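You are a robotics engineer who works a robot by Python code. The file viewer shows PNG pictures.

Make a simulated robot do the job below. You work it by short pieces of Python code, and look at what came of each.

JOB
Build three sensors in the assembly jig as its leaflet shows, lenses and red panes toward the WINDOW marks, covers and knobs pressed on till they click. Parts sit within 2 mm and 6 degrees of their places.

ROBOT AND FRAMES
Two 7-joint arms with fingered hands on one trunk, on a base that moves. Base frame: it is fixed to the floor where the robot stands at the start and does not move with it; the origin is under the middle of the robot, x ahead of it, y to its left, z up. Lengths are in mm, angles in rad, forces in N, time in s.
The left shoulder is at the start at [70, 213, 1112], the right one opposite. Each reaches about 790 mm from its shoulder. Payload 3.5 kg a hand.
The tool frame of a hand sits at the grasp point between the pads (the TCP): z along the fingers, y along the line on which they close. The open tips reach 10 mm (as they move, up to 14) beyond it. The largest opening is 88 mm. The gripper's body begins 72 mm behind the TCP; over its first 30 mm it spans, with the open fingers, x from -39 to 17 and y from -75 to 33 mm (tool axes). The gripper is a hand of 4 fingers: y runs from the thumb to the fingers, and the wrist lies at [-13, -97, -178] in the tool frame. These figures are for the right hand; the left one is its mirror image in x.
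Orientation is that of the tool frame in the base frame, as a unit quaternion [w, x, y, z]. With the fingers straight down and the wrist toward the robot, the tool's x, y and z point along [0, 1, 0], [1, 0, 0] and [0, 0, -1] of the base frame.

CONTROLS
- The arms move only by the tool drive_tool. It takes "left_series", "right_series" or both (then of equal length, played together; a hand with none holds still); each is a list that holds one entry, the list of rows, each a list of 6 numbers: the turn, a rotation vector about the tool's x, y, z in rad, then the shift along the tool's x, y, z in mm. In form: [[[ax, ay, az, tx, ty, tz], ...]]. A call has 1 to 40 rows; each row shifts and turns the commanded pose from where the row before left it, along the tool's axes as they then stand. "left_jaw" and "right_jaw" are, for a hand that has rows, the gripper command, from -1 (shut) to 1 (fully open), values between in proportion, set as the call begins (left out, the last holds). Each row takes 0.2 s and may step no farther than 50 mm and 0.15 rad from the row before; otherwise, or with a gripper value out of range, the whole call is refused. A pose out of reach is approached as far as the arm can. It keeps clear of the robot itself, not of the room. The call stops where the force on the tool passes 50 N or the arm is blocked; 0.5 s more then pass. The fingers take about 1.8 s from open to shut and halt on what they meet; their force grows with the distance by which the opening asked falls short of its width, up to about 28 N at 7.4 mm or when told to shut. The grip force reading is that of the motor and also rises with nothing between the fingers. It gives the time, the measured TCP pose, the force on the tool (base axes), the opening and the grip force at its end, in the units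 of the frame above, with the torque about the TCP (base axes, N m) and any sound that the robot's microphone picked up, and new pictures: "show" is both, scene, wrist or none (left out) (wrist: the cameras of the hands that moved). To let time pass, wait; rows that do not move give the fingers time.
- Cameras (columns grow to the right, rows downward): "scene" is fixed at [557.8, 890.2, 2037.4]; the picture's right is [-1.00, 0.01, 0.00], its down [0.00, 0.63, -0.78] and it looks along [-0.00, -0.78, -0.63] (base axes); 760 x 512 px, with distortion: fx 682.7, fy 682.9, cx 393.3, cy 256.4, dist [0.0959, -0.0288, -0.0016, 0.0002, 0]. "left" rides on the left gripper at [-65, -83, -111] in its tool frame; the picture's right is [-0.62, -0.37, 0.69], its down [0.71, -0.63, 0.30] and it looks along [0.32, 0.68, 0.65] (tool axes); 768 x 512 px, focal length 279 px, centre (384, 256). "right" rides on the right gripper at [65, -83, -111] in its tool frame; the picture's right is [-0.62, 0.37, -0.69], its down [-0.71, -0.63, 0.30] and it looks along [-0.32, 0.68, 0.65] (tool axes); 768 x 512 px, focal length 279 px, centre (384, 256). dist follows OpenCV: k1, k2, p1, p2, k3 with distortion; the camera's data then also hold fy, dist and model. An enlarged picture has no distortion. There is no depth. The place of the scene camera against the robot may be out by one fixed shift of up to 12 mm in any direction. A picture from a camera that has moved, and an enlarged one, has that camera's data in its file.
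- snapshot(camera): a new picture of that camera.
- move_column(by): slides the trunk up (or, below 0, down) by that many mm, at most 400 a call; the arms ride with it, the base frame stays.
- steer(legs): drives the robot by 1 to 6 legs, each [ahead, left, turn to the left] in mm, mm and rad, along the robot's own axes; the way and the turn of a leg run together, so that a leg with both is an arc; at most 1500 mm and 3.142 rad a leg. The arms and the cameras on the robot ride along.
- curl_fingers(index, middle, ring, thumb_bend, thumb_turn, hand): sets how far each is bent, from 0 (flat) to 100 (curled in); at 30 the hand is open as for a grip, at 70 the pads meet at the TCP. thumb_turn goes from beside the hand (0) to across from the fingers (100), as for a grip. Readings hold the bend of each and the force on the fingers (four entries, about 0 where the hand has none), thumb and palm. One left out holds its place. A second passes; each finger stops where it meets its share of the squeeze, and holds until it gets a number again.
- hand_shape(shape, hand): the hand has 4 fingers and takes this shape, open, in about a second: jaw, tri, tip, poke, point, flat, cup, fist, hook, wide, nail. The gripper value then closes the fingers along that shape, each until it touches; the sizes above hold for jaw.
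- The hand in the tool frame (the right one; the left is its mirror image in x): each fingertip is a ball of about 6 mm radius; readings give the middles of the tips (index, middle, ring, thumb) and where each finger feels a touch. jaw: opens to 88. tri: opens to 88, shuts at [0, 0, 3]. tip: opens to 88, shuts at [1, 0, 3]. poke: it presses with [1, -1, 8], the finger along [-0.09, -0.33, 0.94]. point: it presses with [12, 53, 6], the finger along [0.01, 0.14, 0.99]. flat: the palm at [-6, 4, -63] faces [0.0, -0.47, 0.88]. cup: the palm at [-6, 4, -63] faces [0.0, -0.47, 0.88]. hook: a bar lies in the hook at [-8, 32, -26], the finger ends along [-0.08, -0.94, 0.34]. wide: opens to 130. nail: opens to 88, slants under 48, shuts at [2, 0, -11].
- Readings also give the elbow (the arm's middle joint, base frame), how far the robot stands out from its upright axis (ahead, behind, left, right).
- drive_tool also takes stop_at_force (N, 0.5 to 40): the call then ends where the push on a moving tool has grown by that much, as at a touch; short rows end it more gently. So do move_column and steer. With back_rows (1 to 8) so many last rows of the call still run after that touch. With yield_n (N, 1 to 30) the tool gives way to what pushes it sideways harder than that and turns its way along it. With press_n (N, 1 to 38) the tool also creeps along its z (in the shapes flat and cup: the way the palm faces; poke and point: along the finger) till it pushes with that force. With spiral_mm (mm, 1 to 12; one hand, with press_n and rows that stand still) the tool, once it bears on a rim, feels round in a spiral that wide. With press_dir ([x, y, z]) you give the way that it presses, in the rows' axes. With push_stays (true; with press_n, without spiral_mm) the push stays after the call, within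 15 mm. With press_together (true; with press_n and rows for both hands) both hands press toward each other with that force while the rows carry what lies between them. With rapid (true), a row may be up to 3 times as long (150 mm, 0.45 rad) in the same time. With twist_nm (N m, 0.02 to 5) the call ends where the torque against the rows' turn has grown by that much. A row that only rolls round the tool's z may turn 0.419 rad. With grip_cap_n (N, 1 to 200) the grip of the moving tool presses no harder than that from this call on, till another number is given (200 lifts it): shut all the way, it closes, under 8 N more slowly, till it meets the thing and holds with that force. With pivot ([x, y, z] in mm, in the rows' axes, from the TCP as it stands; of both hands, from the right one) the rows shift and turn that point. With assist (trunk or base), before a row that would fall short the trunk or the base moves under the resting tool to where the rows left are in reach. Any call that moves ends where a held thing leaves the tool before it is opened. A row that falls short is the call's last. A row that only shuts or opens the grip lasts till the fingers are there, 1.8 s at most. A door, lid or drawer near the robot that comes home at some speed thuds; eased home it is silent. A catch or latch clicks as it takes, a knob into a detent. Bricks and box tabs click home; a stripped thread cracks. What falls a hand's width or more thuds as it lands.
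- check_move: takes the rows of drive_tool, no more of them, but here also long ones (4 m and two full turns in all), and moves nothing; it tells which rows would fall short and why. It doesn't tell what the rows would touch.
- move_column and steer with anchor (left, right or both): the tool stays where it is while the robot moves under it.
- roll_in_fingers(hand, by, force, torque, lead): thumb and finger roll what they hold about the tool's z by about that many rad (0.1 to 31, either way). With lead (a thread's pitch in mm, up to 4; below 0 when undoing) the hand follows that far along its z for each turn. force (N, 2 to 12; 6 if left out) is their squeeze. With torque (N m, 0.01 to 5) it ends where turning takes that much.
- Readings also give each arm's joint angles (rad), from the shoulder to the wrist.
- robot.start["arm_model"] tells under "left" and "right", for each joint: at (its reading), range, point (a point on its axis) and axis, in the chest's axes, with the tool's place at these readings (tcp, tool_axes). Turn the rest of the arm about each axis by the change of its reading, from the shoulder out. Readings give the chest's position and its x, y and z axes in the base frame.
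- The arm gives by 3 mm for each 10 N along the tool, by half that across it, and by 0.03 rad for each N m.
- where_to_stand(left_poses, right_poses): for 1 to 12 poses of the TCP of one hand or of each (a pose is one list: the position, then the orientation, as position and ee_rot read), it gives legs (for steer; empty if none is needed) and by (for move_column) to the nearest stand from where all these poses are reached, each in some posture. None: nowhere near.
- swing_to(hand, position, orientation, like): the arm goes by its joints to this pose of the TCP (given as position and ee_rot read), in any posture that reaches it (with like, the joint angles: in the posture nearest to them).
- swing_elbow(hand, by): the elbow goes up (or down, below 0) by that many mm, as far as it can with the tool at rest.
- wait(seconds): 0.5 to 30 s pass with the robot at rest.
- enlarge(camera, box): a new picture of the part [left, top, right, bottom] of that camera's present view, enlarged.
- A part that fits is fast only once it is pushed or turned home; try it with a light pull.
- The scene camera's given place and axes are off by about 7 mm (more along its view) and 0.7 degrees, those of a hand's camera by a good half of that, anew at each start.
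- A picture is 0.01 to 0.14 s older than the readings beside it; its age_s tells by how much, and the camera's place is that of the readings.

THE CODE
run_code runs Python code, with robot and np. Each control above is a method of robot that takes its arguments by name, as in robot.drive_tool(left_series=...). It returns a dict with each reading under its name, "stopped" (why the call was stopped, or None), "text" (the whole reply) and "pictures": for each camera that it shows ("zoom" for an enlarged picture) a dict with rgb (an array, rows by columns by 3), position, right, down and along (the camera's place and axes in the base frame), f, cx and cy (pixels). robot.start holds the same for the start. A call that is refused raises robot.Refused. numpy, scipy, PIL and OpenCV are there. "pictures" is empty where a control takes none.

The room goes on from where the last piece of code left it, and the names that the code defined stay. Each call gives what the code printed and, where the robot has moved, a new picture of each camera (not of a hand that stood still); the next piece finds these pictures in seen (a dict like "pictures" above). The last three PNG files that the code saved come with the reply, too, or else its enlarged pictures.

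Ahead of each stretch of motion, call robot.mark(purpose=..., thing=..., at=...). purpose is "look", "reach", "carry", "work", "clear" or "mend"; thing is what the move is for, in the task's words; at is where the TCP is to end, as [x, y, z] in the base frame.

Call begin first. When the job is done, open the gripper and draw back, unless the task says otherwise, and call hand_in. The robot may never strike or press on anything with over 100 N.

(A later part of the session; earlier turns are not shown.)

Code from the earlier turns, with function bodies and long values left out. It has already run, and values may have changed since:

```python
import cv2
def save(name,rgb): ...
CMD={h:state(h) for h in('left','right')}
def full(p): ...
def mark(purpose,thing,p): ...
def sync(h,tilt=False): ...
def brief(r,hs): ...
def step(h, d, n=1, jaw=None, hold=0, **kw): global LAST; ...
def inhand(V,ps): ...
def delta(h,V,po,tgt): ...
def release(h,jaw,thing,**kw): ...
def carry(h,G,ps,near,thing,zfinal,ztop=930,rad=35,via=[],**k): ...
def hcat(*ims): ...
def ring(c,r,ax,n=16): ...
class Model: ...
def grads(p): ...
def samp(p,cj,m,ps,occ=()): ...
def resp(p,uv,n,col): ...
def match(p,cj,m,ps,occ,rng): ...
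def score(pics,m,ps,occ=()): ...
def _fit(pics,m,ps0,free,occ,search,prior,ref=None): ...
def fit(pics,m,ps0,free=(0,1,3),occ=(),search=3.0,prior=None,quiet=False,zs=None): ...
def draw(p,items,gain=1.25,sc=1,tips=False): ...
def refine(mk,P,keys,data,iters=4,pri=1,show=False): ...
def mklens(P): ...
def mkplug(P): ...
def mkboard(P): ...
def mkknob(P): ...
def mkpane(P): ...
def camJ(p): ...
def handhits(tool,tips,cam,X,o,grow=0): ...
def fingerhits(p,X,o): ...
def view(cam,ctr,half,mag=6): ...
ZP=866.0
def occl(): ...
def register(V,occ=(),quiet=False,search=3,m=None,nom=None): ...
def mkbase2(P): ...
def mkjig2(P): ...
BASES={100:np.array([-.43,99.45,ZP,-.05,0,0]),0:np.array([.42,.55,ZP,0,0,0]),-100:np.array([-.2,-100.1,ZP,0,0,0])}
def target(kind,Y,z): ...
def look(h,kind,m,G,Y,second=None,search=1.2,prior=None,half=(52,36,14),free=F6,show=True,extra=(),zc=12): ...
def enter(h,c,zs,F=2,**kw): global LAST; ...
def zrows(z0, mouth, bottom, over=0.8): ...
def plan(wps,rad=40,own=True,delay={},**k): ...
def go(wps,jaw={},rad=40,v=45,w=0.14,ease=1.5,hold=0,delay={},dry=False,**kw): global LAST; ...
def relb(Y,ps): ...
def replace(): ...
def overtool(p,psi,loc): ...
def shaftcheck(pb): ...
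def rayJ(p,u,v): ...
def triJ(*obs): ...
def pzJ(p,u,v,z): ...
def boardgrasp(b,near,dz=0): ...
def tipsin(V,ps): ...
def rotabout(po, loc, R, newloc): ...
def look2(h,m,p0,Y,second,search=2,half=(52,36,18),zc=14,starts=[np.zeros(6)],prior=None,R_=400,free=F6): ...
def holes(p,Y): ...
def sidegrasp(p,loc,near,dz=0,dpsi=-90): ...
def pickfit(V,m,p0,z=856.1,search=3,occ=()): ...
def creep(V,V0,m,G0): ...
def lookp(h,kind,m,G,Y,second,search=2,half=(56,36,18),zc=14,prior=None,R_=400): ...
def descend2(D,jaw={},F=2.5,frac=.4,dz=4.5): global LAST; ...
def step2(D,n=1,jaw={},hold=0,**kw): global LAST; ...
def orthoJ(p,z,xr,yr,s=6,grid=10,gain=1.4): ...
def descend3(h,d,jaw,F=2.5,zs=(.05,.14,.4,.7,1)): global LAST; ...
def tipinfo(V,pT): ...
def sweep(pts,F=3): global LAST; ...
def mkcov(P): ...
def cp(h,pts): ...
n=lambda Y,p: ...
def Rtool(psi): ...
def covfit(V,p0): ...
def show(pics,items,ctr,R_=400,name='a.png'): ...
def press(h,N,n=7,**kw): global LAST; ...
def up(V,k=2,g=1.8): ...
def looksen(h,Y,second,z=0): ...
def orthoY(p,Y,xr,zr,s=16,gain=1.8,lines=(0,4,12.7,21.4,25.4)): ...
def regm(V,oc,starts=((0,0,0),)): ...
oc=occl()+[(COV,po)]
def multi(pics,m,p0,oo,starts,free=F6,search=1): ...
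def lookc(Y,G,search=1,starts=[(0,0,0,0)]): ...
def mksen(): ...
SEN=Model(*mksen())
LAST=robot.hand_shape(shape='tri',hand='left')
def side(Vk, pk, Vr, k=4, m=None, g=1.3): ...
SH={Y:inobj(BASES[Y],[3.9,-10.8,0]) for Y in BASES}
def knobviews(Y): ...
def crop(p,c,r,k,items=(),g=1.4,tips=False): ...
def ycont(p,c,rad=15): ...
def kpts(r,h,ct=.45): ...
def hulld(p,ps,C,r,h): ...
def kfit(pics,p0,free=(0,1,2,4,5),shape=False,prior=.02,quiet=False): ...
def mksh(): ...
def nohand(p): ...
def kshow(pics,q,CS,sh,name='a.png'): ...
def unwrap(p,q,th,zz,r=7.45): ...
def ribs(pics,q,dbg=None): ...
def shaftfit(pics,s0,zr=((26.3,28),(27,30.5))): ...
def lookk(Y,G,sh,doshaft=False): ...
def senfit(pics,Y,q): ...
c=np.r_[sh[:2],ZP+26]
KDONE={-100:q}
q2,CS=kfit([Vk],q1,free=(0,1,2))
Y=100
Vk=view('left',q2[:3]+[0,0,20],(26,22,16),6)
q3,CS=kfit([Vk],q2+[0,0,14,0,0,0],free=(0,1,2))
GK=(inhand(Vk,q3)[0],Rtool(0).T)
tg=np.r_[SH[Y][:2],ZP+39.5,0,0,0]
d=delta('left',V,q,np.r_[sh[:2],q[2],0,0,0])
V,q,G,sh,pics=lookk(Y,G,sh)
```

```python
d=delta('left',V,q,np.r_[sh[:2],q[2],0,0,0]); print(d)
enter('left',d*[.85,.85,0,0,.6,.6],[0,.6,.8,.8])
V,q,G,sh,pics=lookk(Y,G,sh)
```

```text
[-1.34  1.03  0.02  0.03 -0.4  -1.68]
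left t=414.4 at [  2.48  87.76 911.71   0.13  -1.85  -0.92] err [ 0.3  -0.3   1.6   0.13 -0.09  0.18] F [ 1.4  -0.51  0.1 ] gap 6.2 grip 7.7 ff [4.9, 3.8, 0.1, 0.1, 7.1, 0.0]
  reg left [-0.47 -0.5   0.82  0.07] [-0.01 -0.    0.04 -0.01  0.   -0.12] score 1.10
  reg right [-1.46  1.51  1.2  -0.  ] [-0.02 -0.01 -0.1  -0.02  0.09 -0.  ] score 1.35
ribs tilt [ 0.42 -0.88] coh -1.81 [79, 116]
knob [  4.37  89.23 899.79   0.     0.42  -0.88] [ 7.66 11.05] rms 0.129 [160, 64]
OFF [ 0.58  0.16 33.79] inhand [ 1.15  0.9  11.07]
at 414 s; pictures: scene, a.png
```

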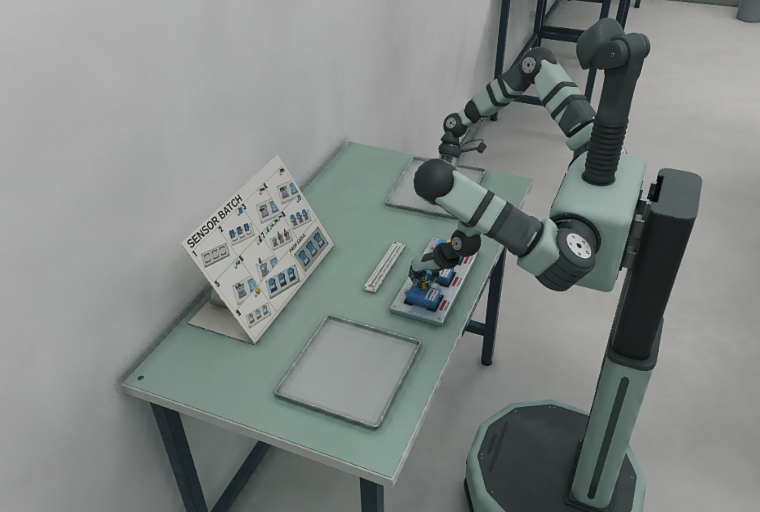

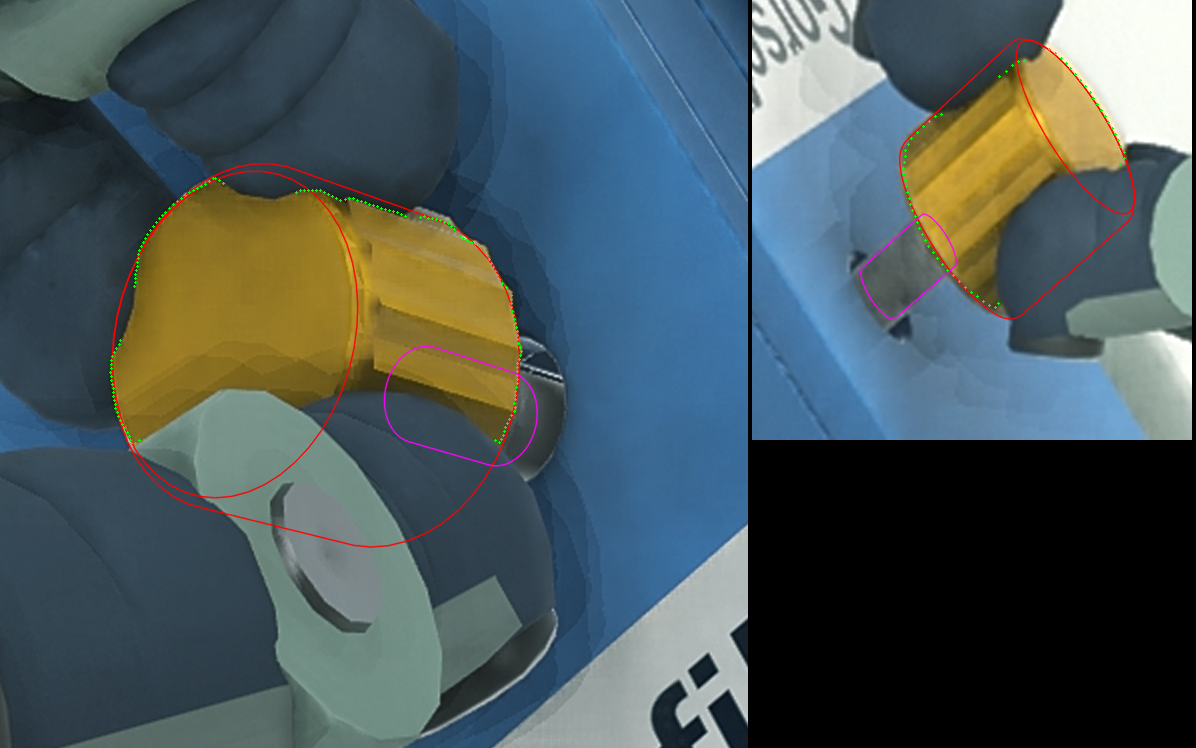

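```python
mark('work','knob',np.r_[sh[:2],ZP+38])
r=enter('left',[-.5,-.1,0,0,.3,-.2],[0,.5,1.2,2,2.9,3.9,4.9,5.9,6.8,7.6,8.4],F=4)
V,q,G,sh,pics=lookk(Y,G,sh)
```

```text
left t=416.9 at [  2.34  87.54 904.31   0.07  -1.53  -1.57] err [ 0.66 -0.43  2.6   0.07 -0.07 -0.27] F [-0.92 -0.92  1.8 ] gap 6.4 grip 7.6 ff [5.4, 4.6, 0.1, 0.0, 8.6, 0.0]
heard: snap
  reg left [-0.52 -0.72  0.72 -0.01] [-0.01 -0.    0.07 -0.02 -0.01 -0.13] score 1.07
  reg right [-1.38  1.43  1.15 -0.  ] [-0.03  0.08 -0.13 -0.02  0.09 -0.01] score 1.32
ribs tilt [0.36 0.49] coh -1.23 [76, 111]
knob [  4.08  89.3  893.     0.     0.36   0.49] [ 7.66 11.05] rms 0.123 [168, 62]
OFF [ 0.29  0.23 27.  ] inhand [ 1.34  0.91 10.53]
at 417 s; pictures: scene, left, a.png
```

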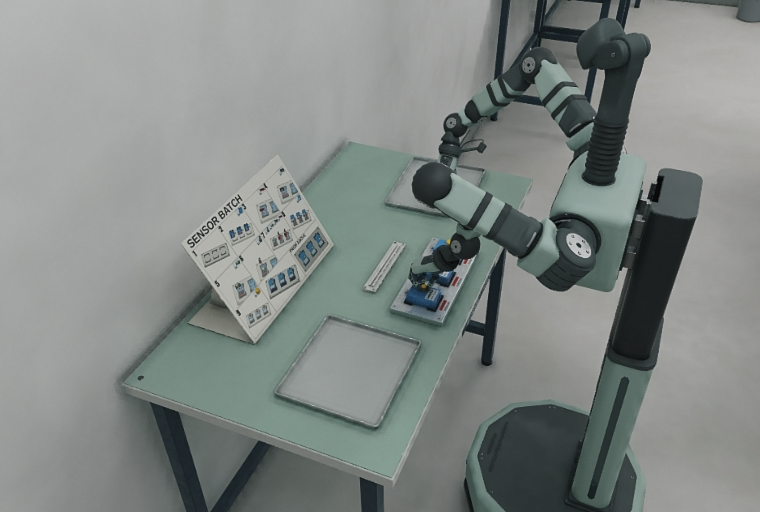

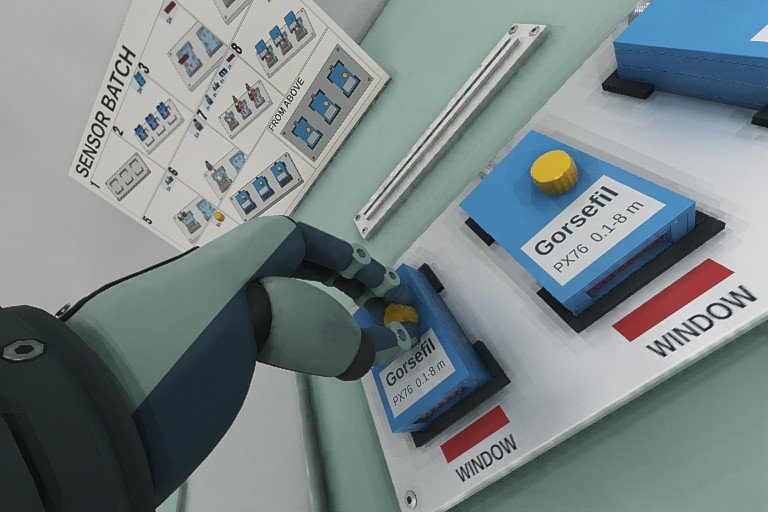

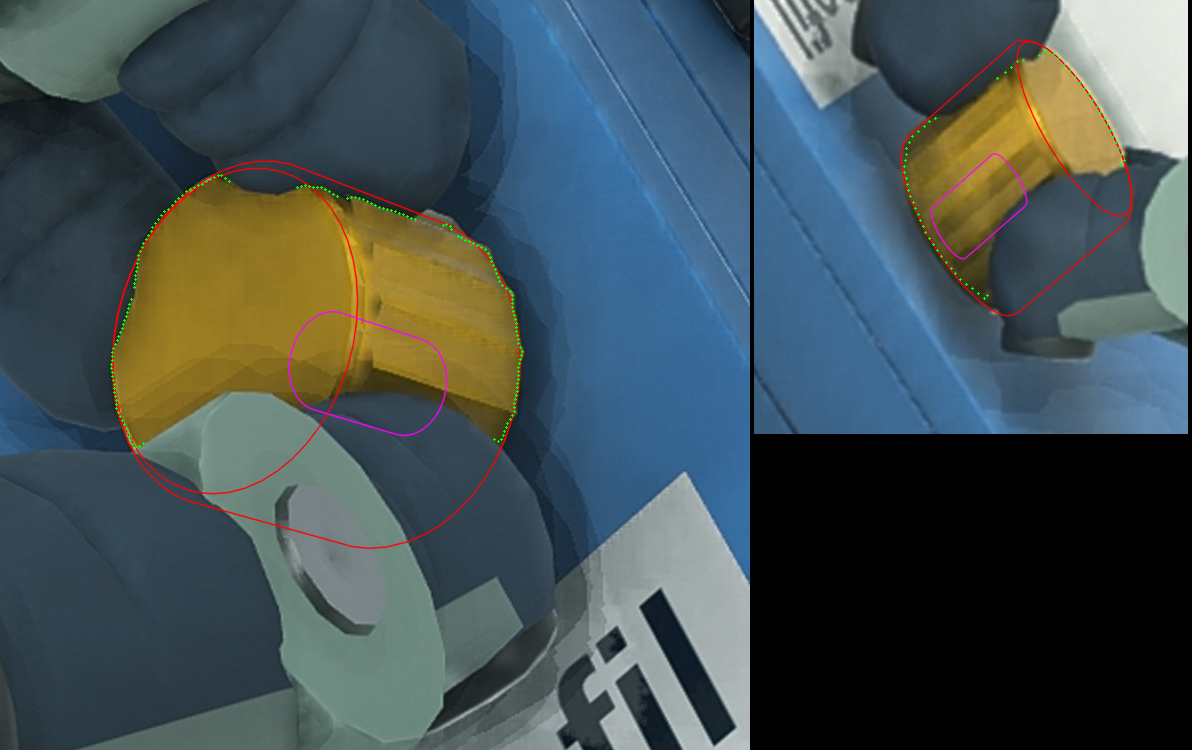

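```python
r=enter('left',[0,0,0],[-2,-4,-5.7,-6.6,-7,-7,-7],F=10); print(r.get('left_mean force'))
V,q,G,sh,pics=lookk(Y,G,sh)
ps=senfit(pics,Y,q)
```

```text
left t=418.5 at [  3.19  88.38 909.24   0.15  -1.52  -1.62] err [ 1.52  0.41  0.53  0.15 -0.06 -0.31] F [-0.04  0.09 -0.2 ] gap 6.1 grip 5.2 ff [4.1, 3.9, 0.0, 0.0, 6.2, 0.0]
[-0.23, 0.44, -0.72]
  reg left [ 0.21 -0.57  0.19  0.08] [-0.04 -0.01  0.16 -0.03 -0.06 -0.15] score 1.10
  reg right [-1.46  1.43  1.12 -0.01] [-0.02  0.06 -0.12 -0.02  0.09 -0.  ] score 1.33
ribs tilt [-0.7  0.5] coh -1.65 [113, 120]
knob [  4.2   89.76 897.69   0.    -0.7    0.5 ] [ 7.66 11.05] rms 0.119 [156, 66]
OFF [ 0.4   0.69 31.69] inhand [ 1.15  0.71 11.29]
[(np.float64(0.85), array([  0.11,  99.86, 866.41,  -0.7 ,   0.07,   0.88])), (np.float64(0.85), array([  0.12,  99.87, 866.42,  -0.69,   0.09,   0.86])), (np.float64(0.85), array([  0.12,  99.86, 866.42,  -0.7 ,   0.08,   0.87]))]
knob in sensor [  3.73 -10.01  31.35]
at 419 s; pictures: scene, left, a.png
```

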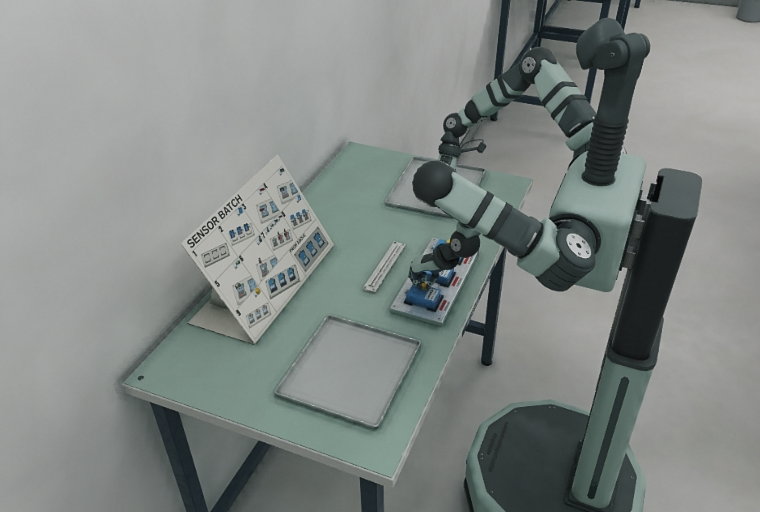

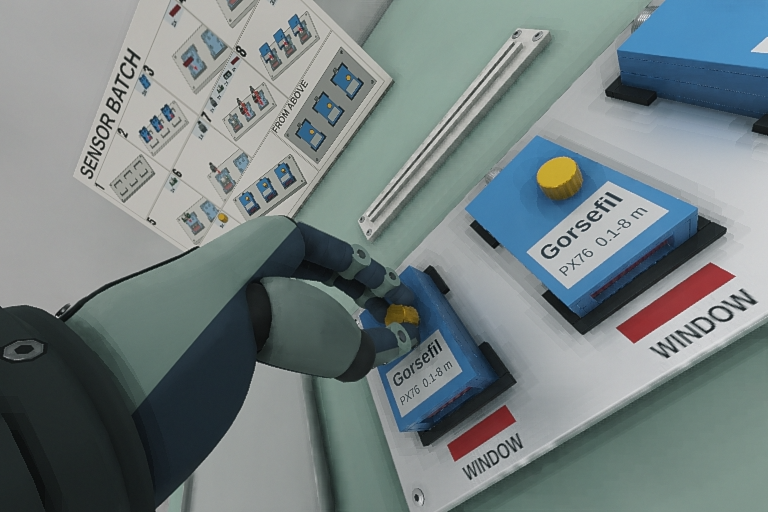

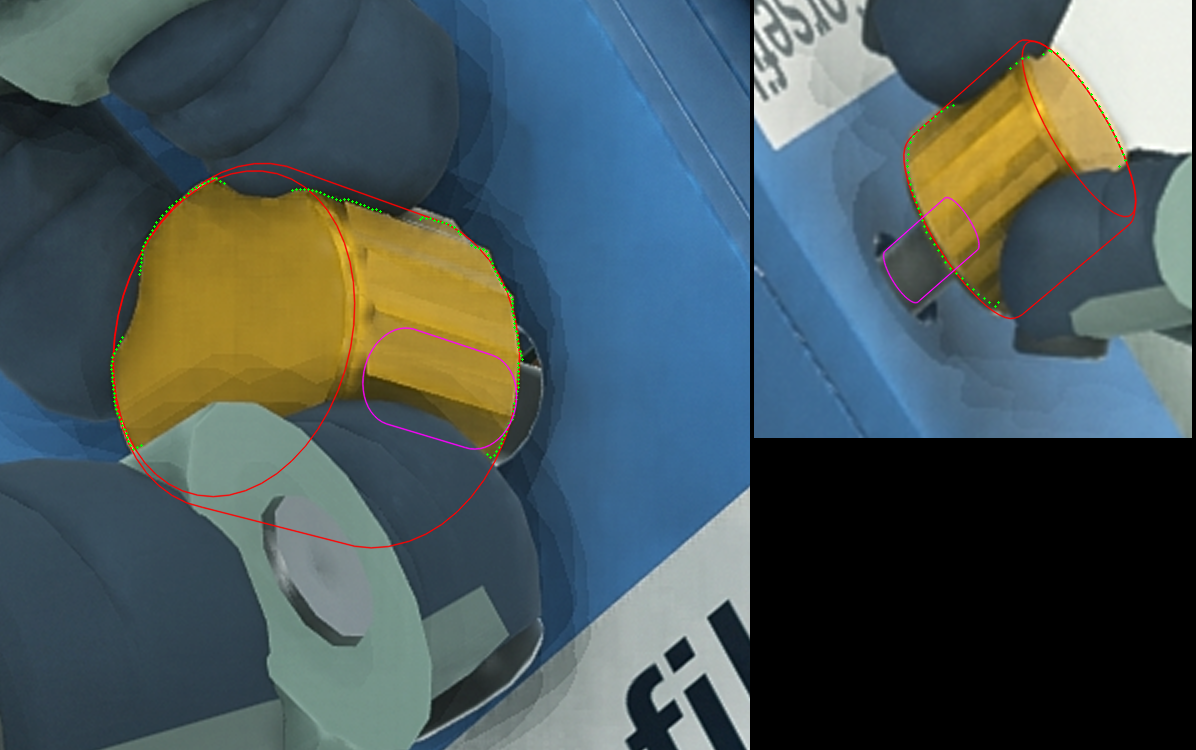

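```python
r=enter('left',[-.1,-.3,0],[1.2,2.6,4,5.2,6.1,6.7,7.1],F=4)
V,q,G,sh,pics=lookk(Y,G,sh)
assert abs(q[2]-ZP-27)<.5
release('left',28,'knob',hold=2)
pics=knobviews(Y); q,CS=kfit(pics,q,free=(0,1,2),quiet=True); q=ribs(pics,q); q,CS=kfit(pics,q,free=(0,1,2)); kshow(pics,q,CS,None); ps=senfit(pics,Y,q)
KDONE[Y]=q; BASES[Y]=np.r_[ps[:2],ZP,ps[3],0,0]
```

```text
left t=420.4 at [  2.78  87.81 904.87   0.13  -1.66  -1.7 ] err [ 1.21  0.15  3.26  0.13 -0.2  -0.39] F [-1.28 -0.31  2.7 ] gap 6.7 grip 8.1 ff [6.3, 5.1, 0.0, 0.0, 8.5, 0.1]
  reg left [-0.16 -0.19  1.63  0.1 ] [-0.07 -0.03  0.3  -0.05 -0.13 -0.18] score 1.09
  reg right [-1.44  1.45  1.2  -0.01] [-0.03  0.1  -0.14 -0.02  0.1  -0.  ] score 1.31
ribs tilt [0.99 0.34] coh -1.39 [73, 114]
knob [  4.18  89.06 892.92   0.     0.99   0.34] [ 7.66 11.05] rms 0.125 [177, 61]
OFF [ 0.39 -0.02 26.92] inhand [ 1.4   0.71 10.2 ]
left t=422.5 at [  1.99  87.93 902.68   0.13  -1.46  -1.61] err [ 0.41  0.27  1.06  0.13 -0.   -0.3 ] F [-0.57 -0.45  2.9 ] gap 29.3 grip 0.1 ff [0.1, 0.0, 0.1, 0.0, 3.1, 0.1]
  reg left [-0.37  0.28  0.04  0.06] [-0.03 -0.01  0.1  -0.02 -0.03 -0.14] score 1.08
  reg right [-1.43  1.39  1.22 -0.01] [-0.04  0.12 -0.14 -0.03  0.09 -0.01] score 1.34
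ribs tilt [ 0.19 -0.11] coh -1.77 [127, 197]
knob [  4.07  89.03 893.14   0.     0.19  -0.11] [ 7.66 11.05] rms 0.084 [283, 105]
[(np.float64(0.83), array([  0.22,  99.94, 866.11,  -0.39,   0.08,   0.6 ])), (np.float64(0.83), array([  0.22,  99.94, 866.11,  -0.39,   0.08,   0.6 ])), (np.float64(0.83), array([  0.22,  99.94, 866.11,  -0.39,   0.08,   0.6 ]))]
knob in sensor [  3.64 -10.84  27.08]
at 422 s; pictures: scene, left, a.png
```

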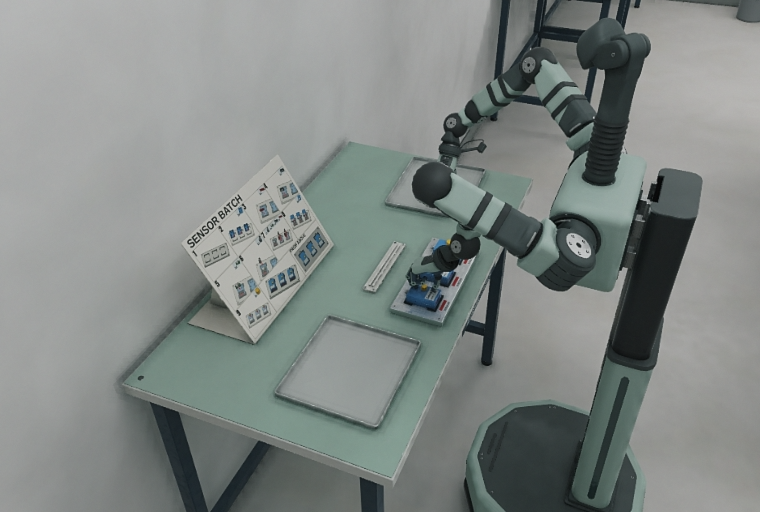

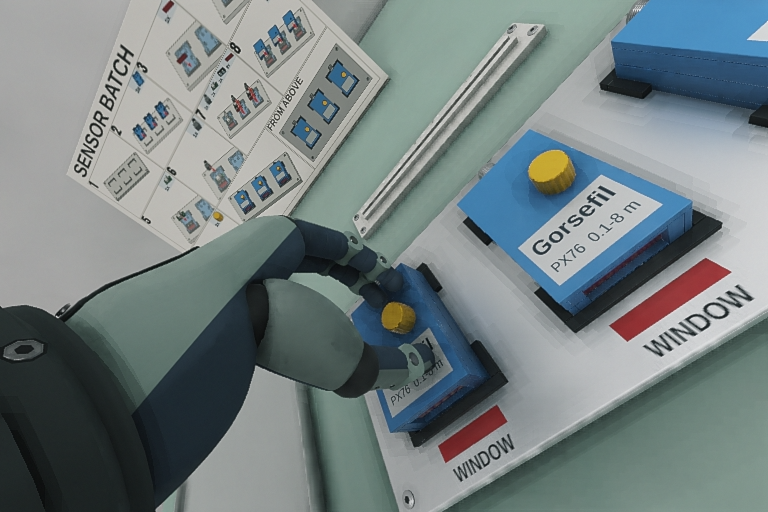

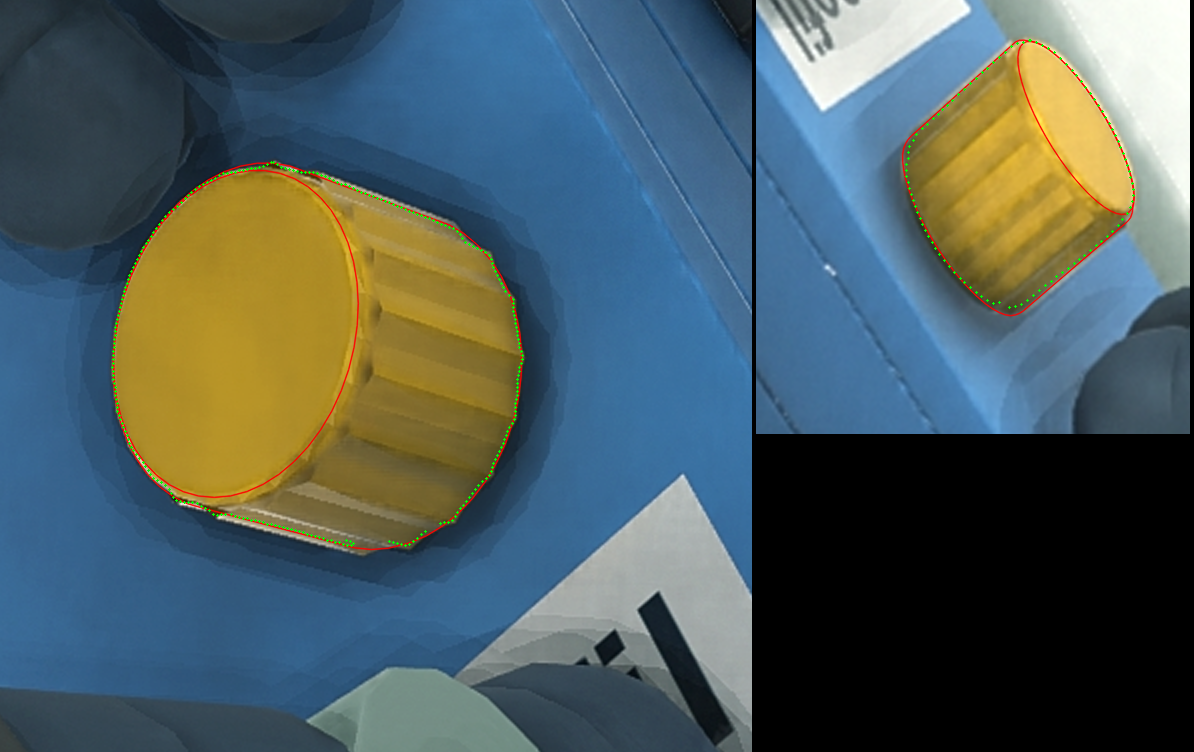

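```python
sync('left',True); cl=CMD['left'].copy(); E=np.array([-50,270,965,-55,0,0.]); mark('clear','sensors',E)
R=plan({'left':[(cl[0],cl[1],955,*cl[3:]),E]},rad=28); n=len(R['left'])
c=robot.check_move(left_series=[R['left']]); assert 'every row is in reach' in c['text'], c['text']
r=robot.drive_tool(left_series=[R['left']],right_series=[[[0.]*6]*n],left_jaw=1,right_jaw=1); LAST=r; CMD['left']=E; brief(r,['left','right'])
oc=[(SEN,b) for b in BASES.values()]
pics=[register(view('left',[0,0,ZP+18],(66,150,24),6),oc),register(view('right',[0,0,ZP+18],(66,150,24),6),oc)]
for Y in (100,0,-100):
    print(Y); ps=senfit(pics,Y,KDONE[Y]); q,CS=kfit(pics,KDONE[Y],free=(0,1,2))
def fitw(im,w=1500): s=min(1,w/max(im.shape)); return cv2.resize(im,None,fx=s,fy=s,interpolation=cv2.INTER_AREA)
save('a.png',fitw(np.clip(pics[0]['rgb']*1.6,0,255).astype(np.uint8))); save('b.png',fitw(np.clip(pics[1]['rgb']*1.3,0,255).astype(np.uint8)))
save('c.png',fitw(view('scene',[40,0,ZP+10],(130,170,20),6)['rgb']))
```

```text
Traceback (most recent call last):
  File "code264", line 3, in <module>
    c=robot.check_move(left_series=[R['left']]); assert 'every row is in reach' in c['text'], c['text']
                                                        ^^^^^^^^^^^^^^^^^^^^^^^^^^^^^^^^^^^^
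AssertionError: left hand would fall short: row 4, 5, 6, 7, 8, 9, 10 (row 4: joint 4 at its end (1 is at the shoulder); short by 13.0 mm and 0.07 rad; another posture of the arm reaches the last pose; with assist the robot looks for a place from which the rows are in reach)
left fingertips at the last pose, as now bent (base frame): [[509.0, -236.0, 961.0], [524.0, -233.0, 962.0], [532.0, -205.0, 1012.0], [507.0, -191.0, 962.0]]
at 422 s; pictures: scene
```

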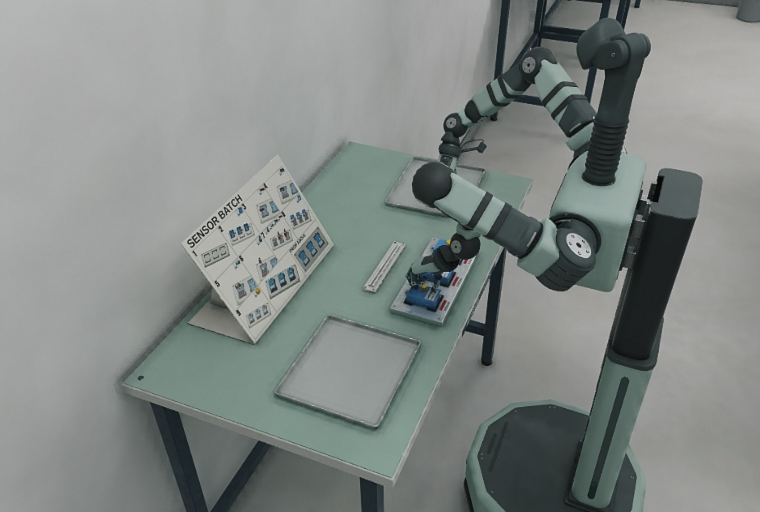

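```python
for E in [(-20,290,960,-70),(0,290,960,-70),(10,300,965,-75),(30,300,965,-75)]:
    R=plan({'left':[(cl[0],cl[1],948,*cl[3:]),full(np.array(E,float))]},rad=24)
    print(E,robot.check_move(left_series=[R['left']])['text'].split('\n')[0][:150])
```

```text
(-20, 290, 960, -70) every row is in reach
(0, 290, 960, -70) every row is in reach
(10, 300, 965, -75) every row is in reach
(30, 300, 965, -75) every row is in reach
at 422 s; pictures: scene
```

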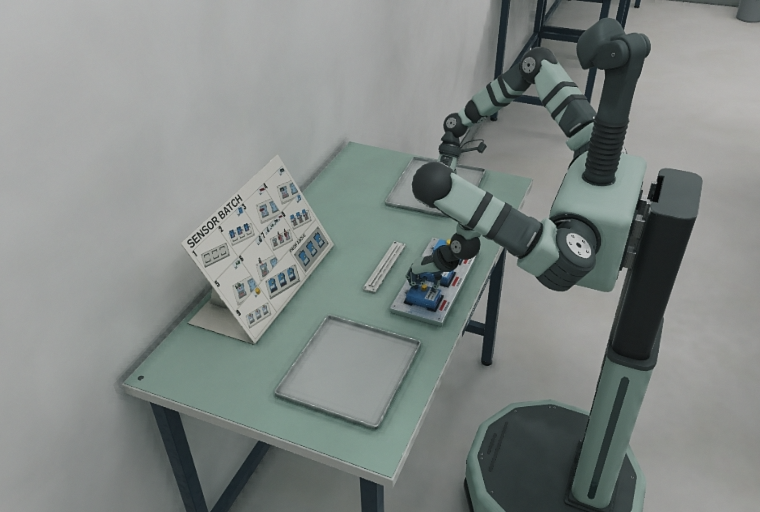

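```python
E=np.array([-20,290,960,-62,0,0.]); mark('clear','sensors',E)
R=plan({'left':[(cl[0],cl[1],948,*cl[3:]),E]},rad=24); n=len(R['left'])
c=robot.check_move(left_series=[R['left']]); assert 'every row is in reach' in c['text'], c['text']
r=robot.drive_tool(left_series=[R['left']],right_series=[[[0.]*6]*n],left_jaw=1,right_jaw=1); LAST=r; CMD['left']=E; brief(r,['left','right'])
oc=[(SEN,b) for b in BASES.values()]
pics=[register(view('left',[0,0,ZP+18],(66,150,24),6),oc),register(view('right',[0,0,ZP+18],(66,150,24),6),oc)]
def fitw(im,w=1400): s=min(1,w/max(im.shape)); return cv2.resize(im,None,fx=s,fy=s,interpolation=cv2.INTER_AREA)
save('a.png',fitw(np.clip(pics[0]['rgb']*1.6,0,255).astype(np.uint8))); save('b.png',fitw(np.clip(pics[1]['rgb']*1.3,0,255).astype(np.uint8)))
save('c.png',fitw(view('scene',[40,0,ZP+10],(130,170,20),6)['rgb']))
for Y in (100,0,-100):
    print(Y); q,CS=kfit(pics,KDONE[Y],free=(0,1,2)); ps=senfit(pics,Y,q)
```

```text
left t=425.5 at [-18.37 291.06 959.71 -61.9    0.11   0.06] err [ 1.63  1.06 -0.29  0.1   0.11  0.06] F [-0.22 -0.52  0.6 ] gap 82.3 grip 0.1 ff [0.0, 0.0, 0.0, 0.0, 0.0, 0.0]
right t=425.5 at [  69.12 -272.19  934.89   90.24    0.16    0.16] err [-0.88  2.81 -0.11  0.24  0.16  0.16] F [-0.02 -0.22 -0.7 ] gap 86.8 grip 0.1 ff [0.0, 0.1, 0.0, 0.1, 0.0, 0.0]
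  reg left [ 1.08 -0.82  1.41  0.17] [ 0.06 -0.28 -0.13 -0.02 -0.07 -0.04] score 1.11
  reg right [-1.62  0.25 -0.02 -0.07] [ 0.    0.09 -0.02 -0.01  0.03  0.03] score 1.36
100
knob [  4.12  88.9  893.36   0.     0.19  -0.11] [ 7.66 11.05] rms 0.111 [142, 106]
[(np.float64(1.0), array([  0.33,  99.8 , 866.25,  -0.55,   0.04,   0.42])), (np.float64(1.0), array([  0.33,  99.79, 866.25,  -0.56,   0.04,   0.42])), (np.float64(1.0), array([  0.34,  99.8 , 866.25,  -0.55,   0.04,   0.42]))]
knob in sensor [  3.69 -10.84  27.15]
0
knob [  3.13 -10.62 893.25   0.     0.03  -0.02] [ 7.66 11.05] rms 0.088 [126, 129]
[(np.float64(1.11), array([ -0.36,   0.18, 866.26,  -0.53,   0.  ,   0.27])), (np.float64(1.11), array([ -0.36,   0.17, 866.26,  -0.52,  -0.  ,   0.26])), (np.float64(1.11), array([ -0.36,   0.17, 866.26,  -0.53,  -0.  ,   0.27]))]
knob in sensor [  3.47 -10.76  27.  ]
-100
knob [   4.37 -110.17  893.21    0.      0.02    0.04] [ 7.66 11.05] rms 0.078 [114, 164]
[(np.float64(1.09), array([  0.3 , -99.48, 866.24,  -0.76,   0.01,   0.24])), (np.float64(1.09), array([  0.3 , -99.48, 866.24,  -0.76,   0.01,   0.24])), (np.float64(1.09), array([  0.3 , -99.47, 866.24,  -0.76,   0.01,   0.24]))]
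knob in sensor [  4.1  -10.63  26.99]
at 426 s; pictures: scene, right, left, a.png, b.png, c.png
```

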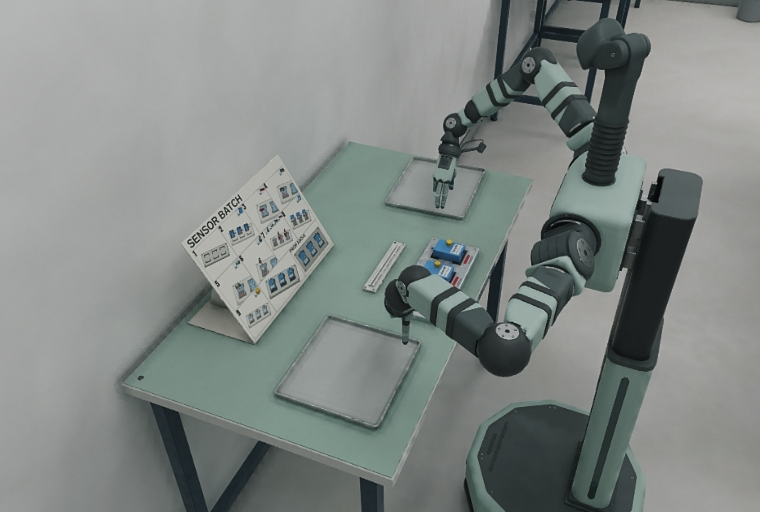

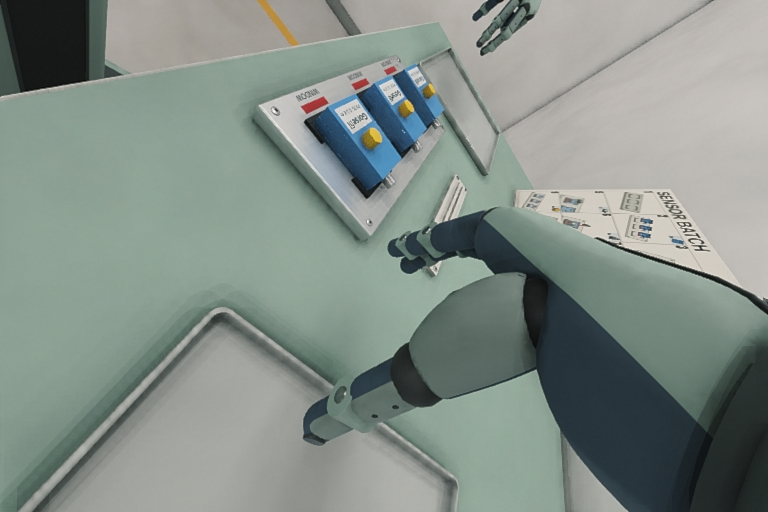

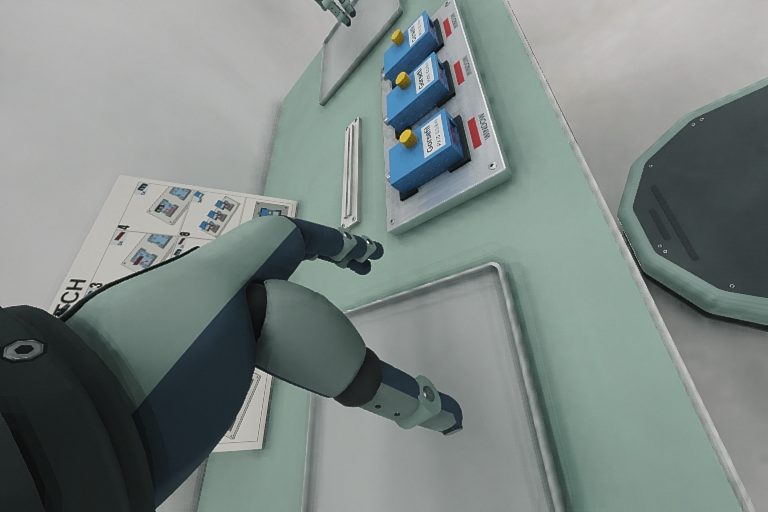

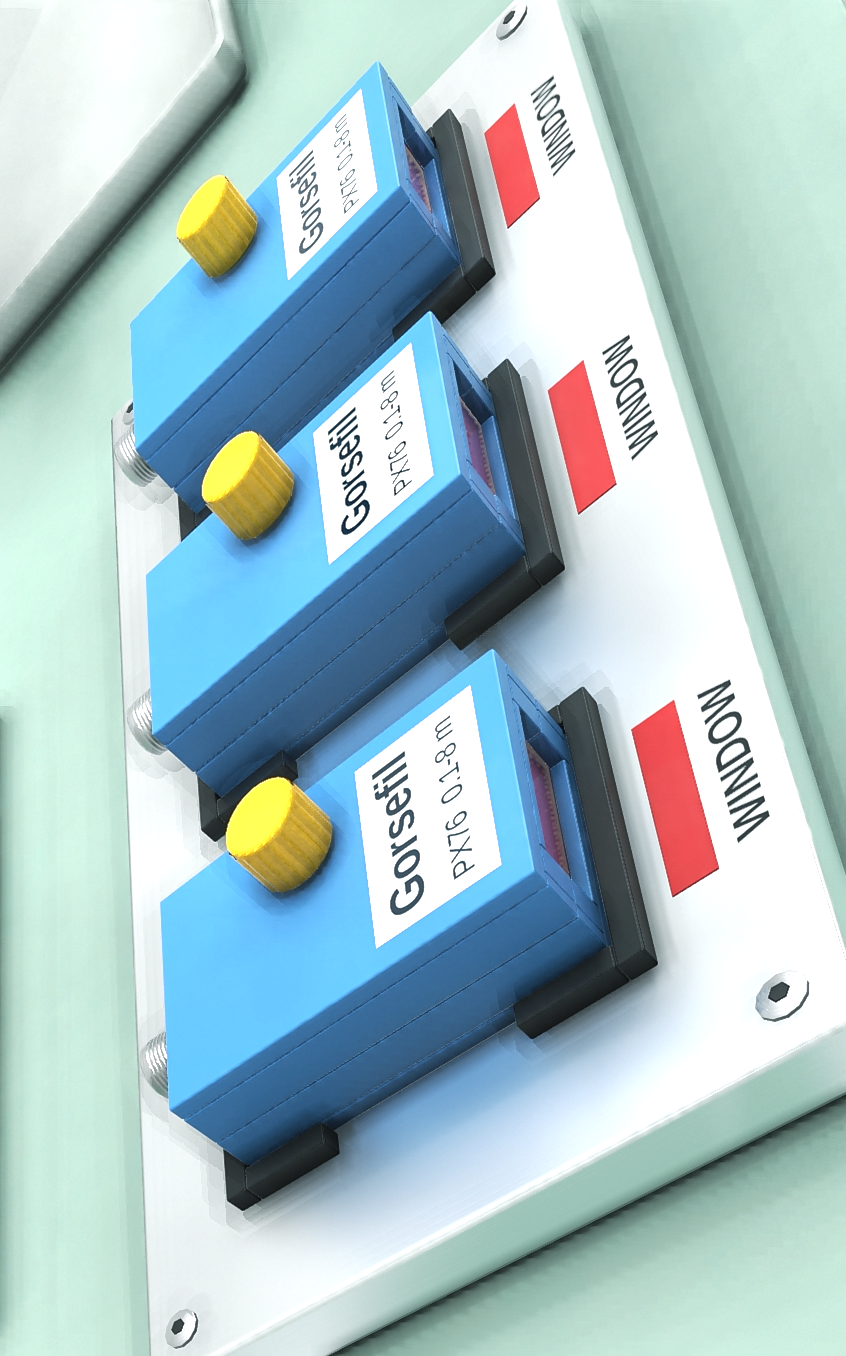

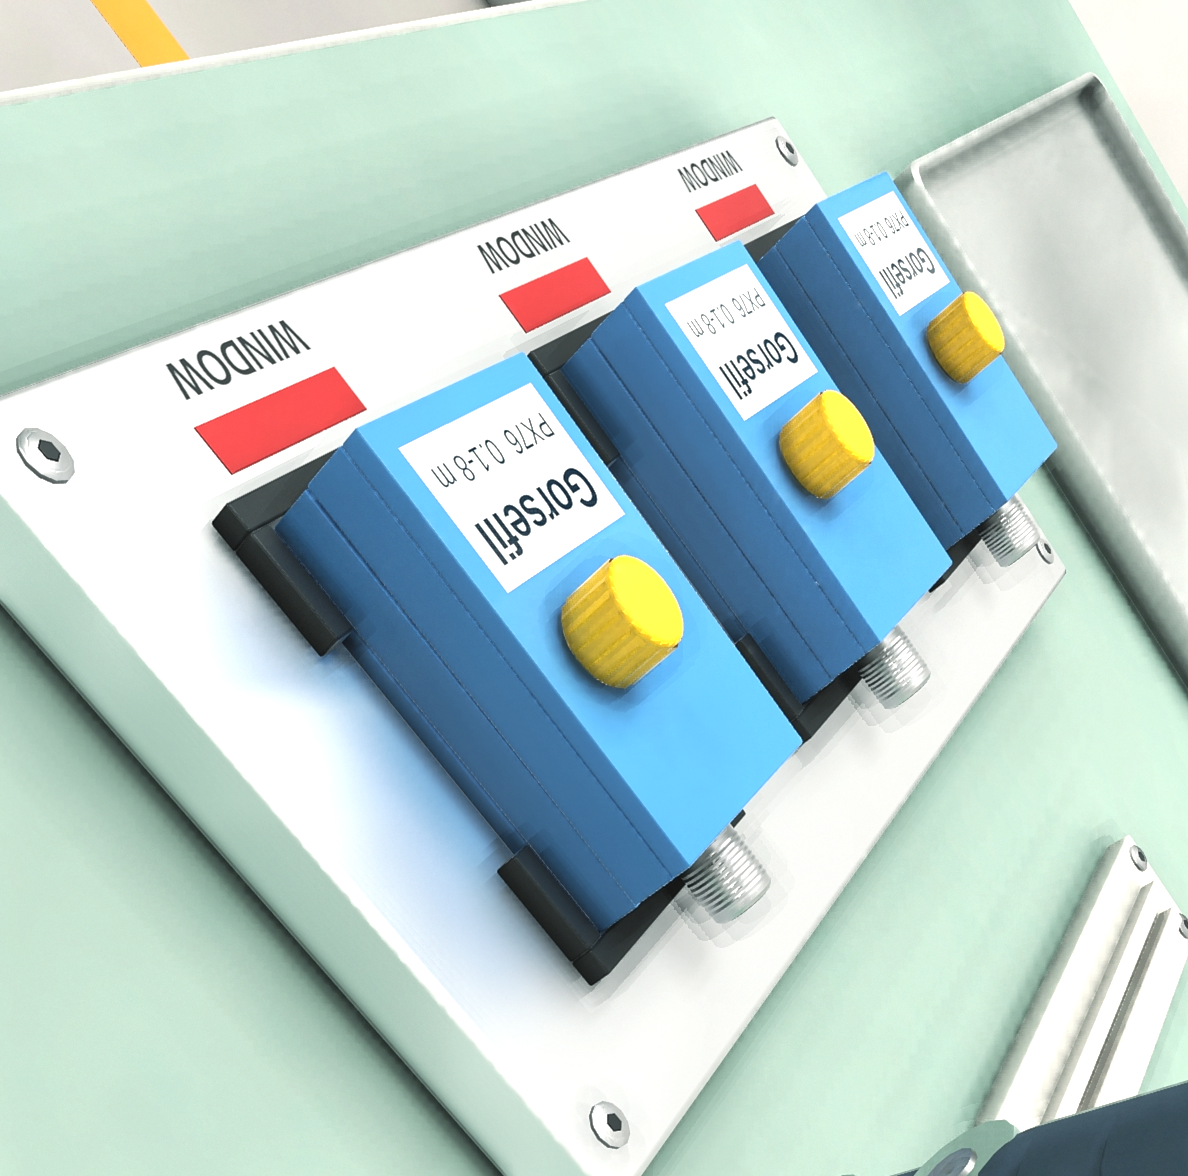

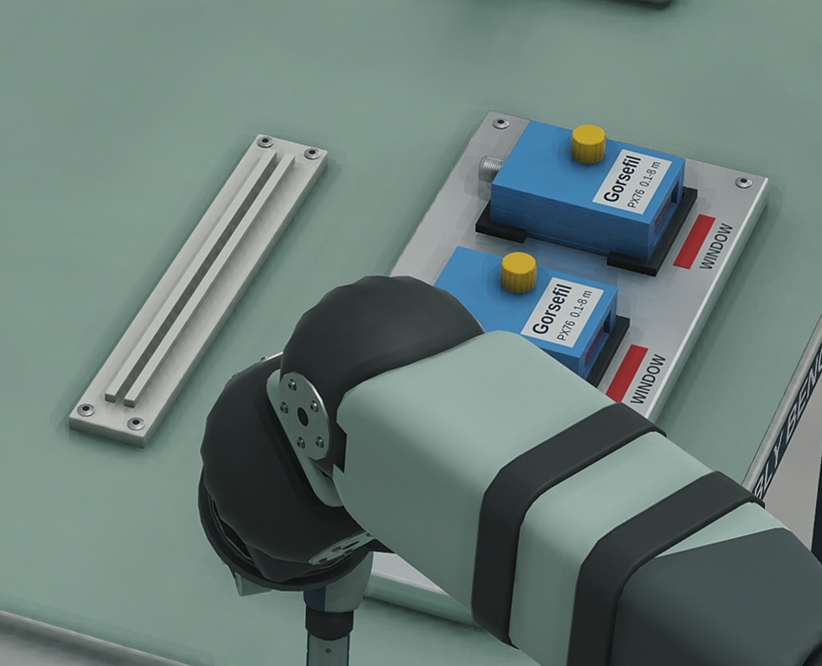

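Request:
hand_in()

```text
Handed in.
```

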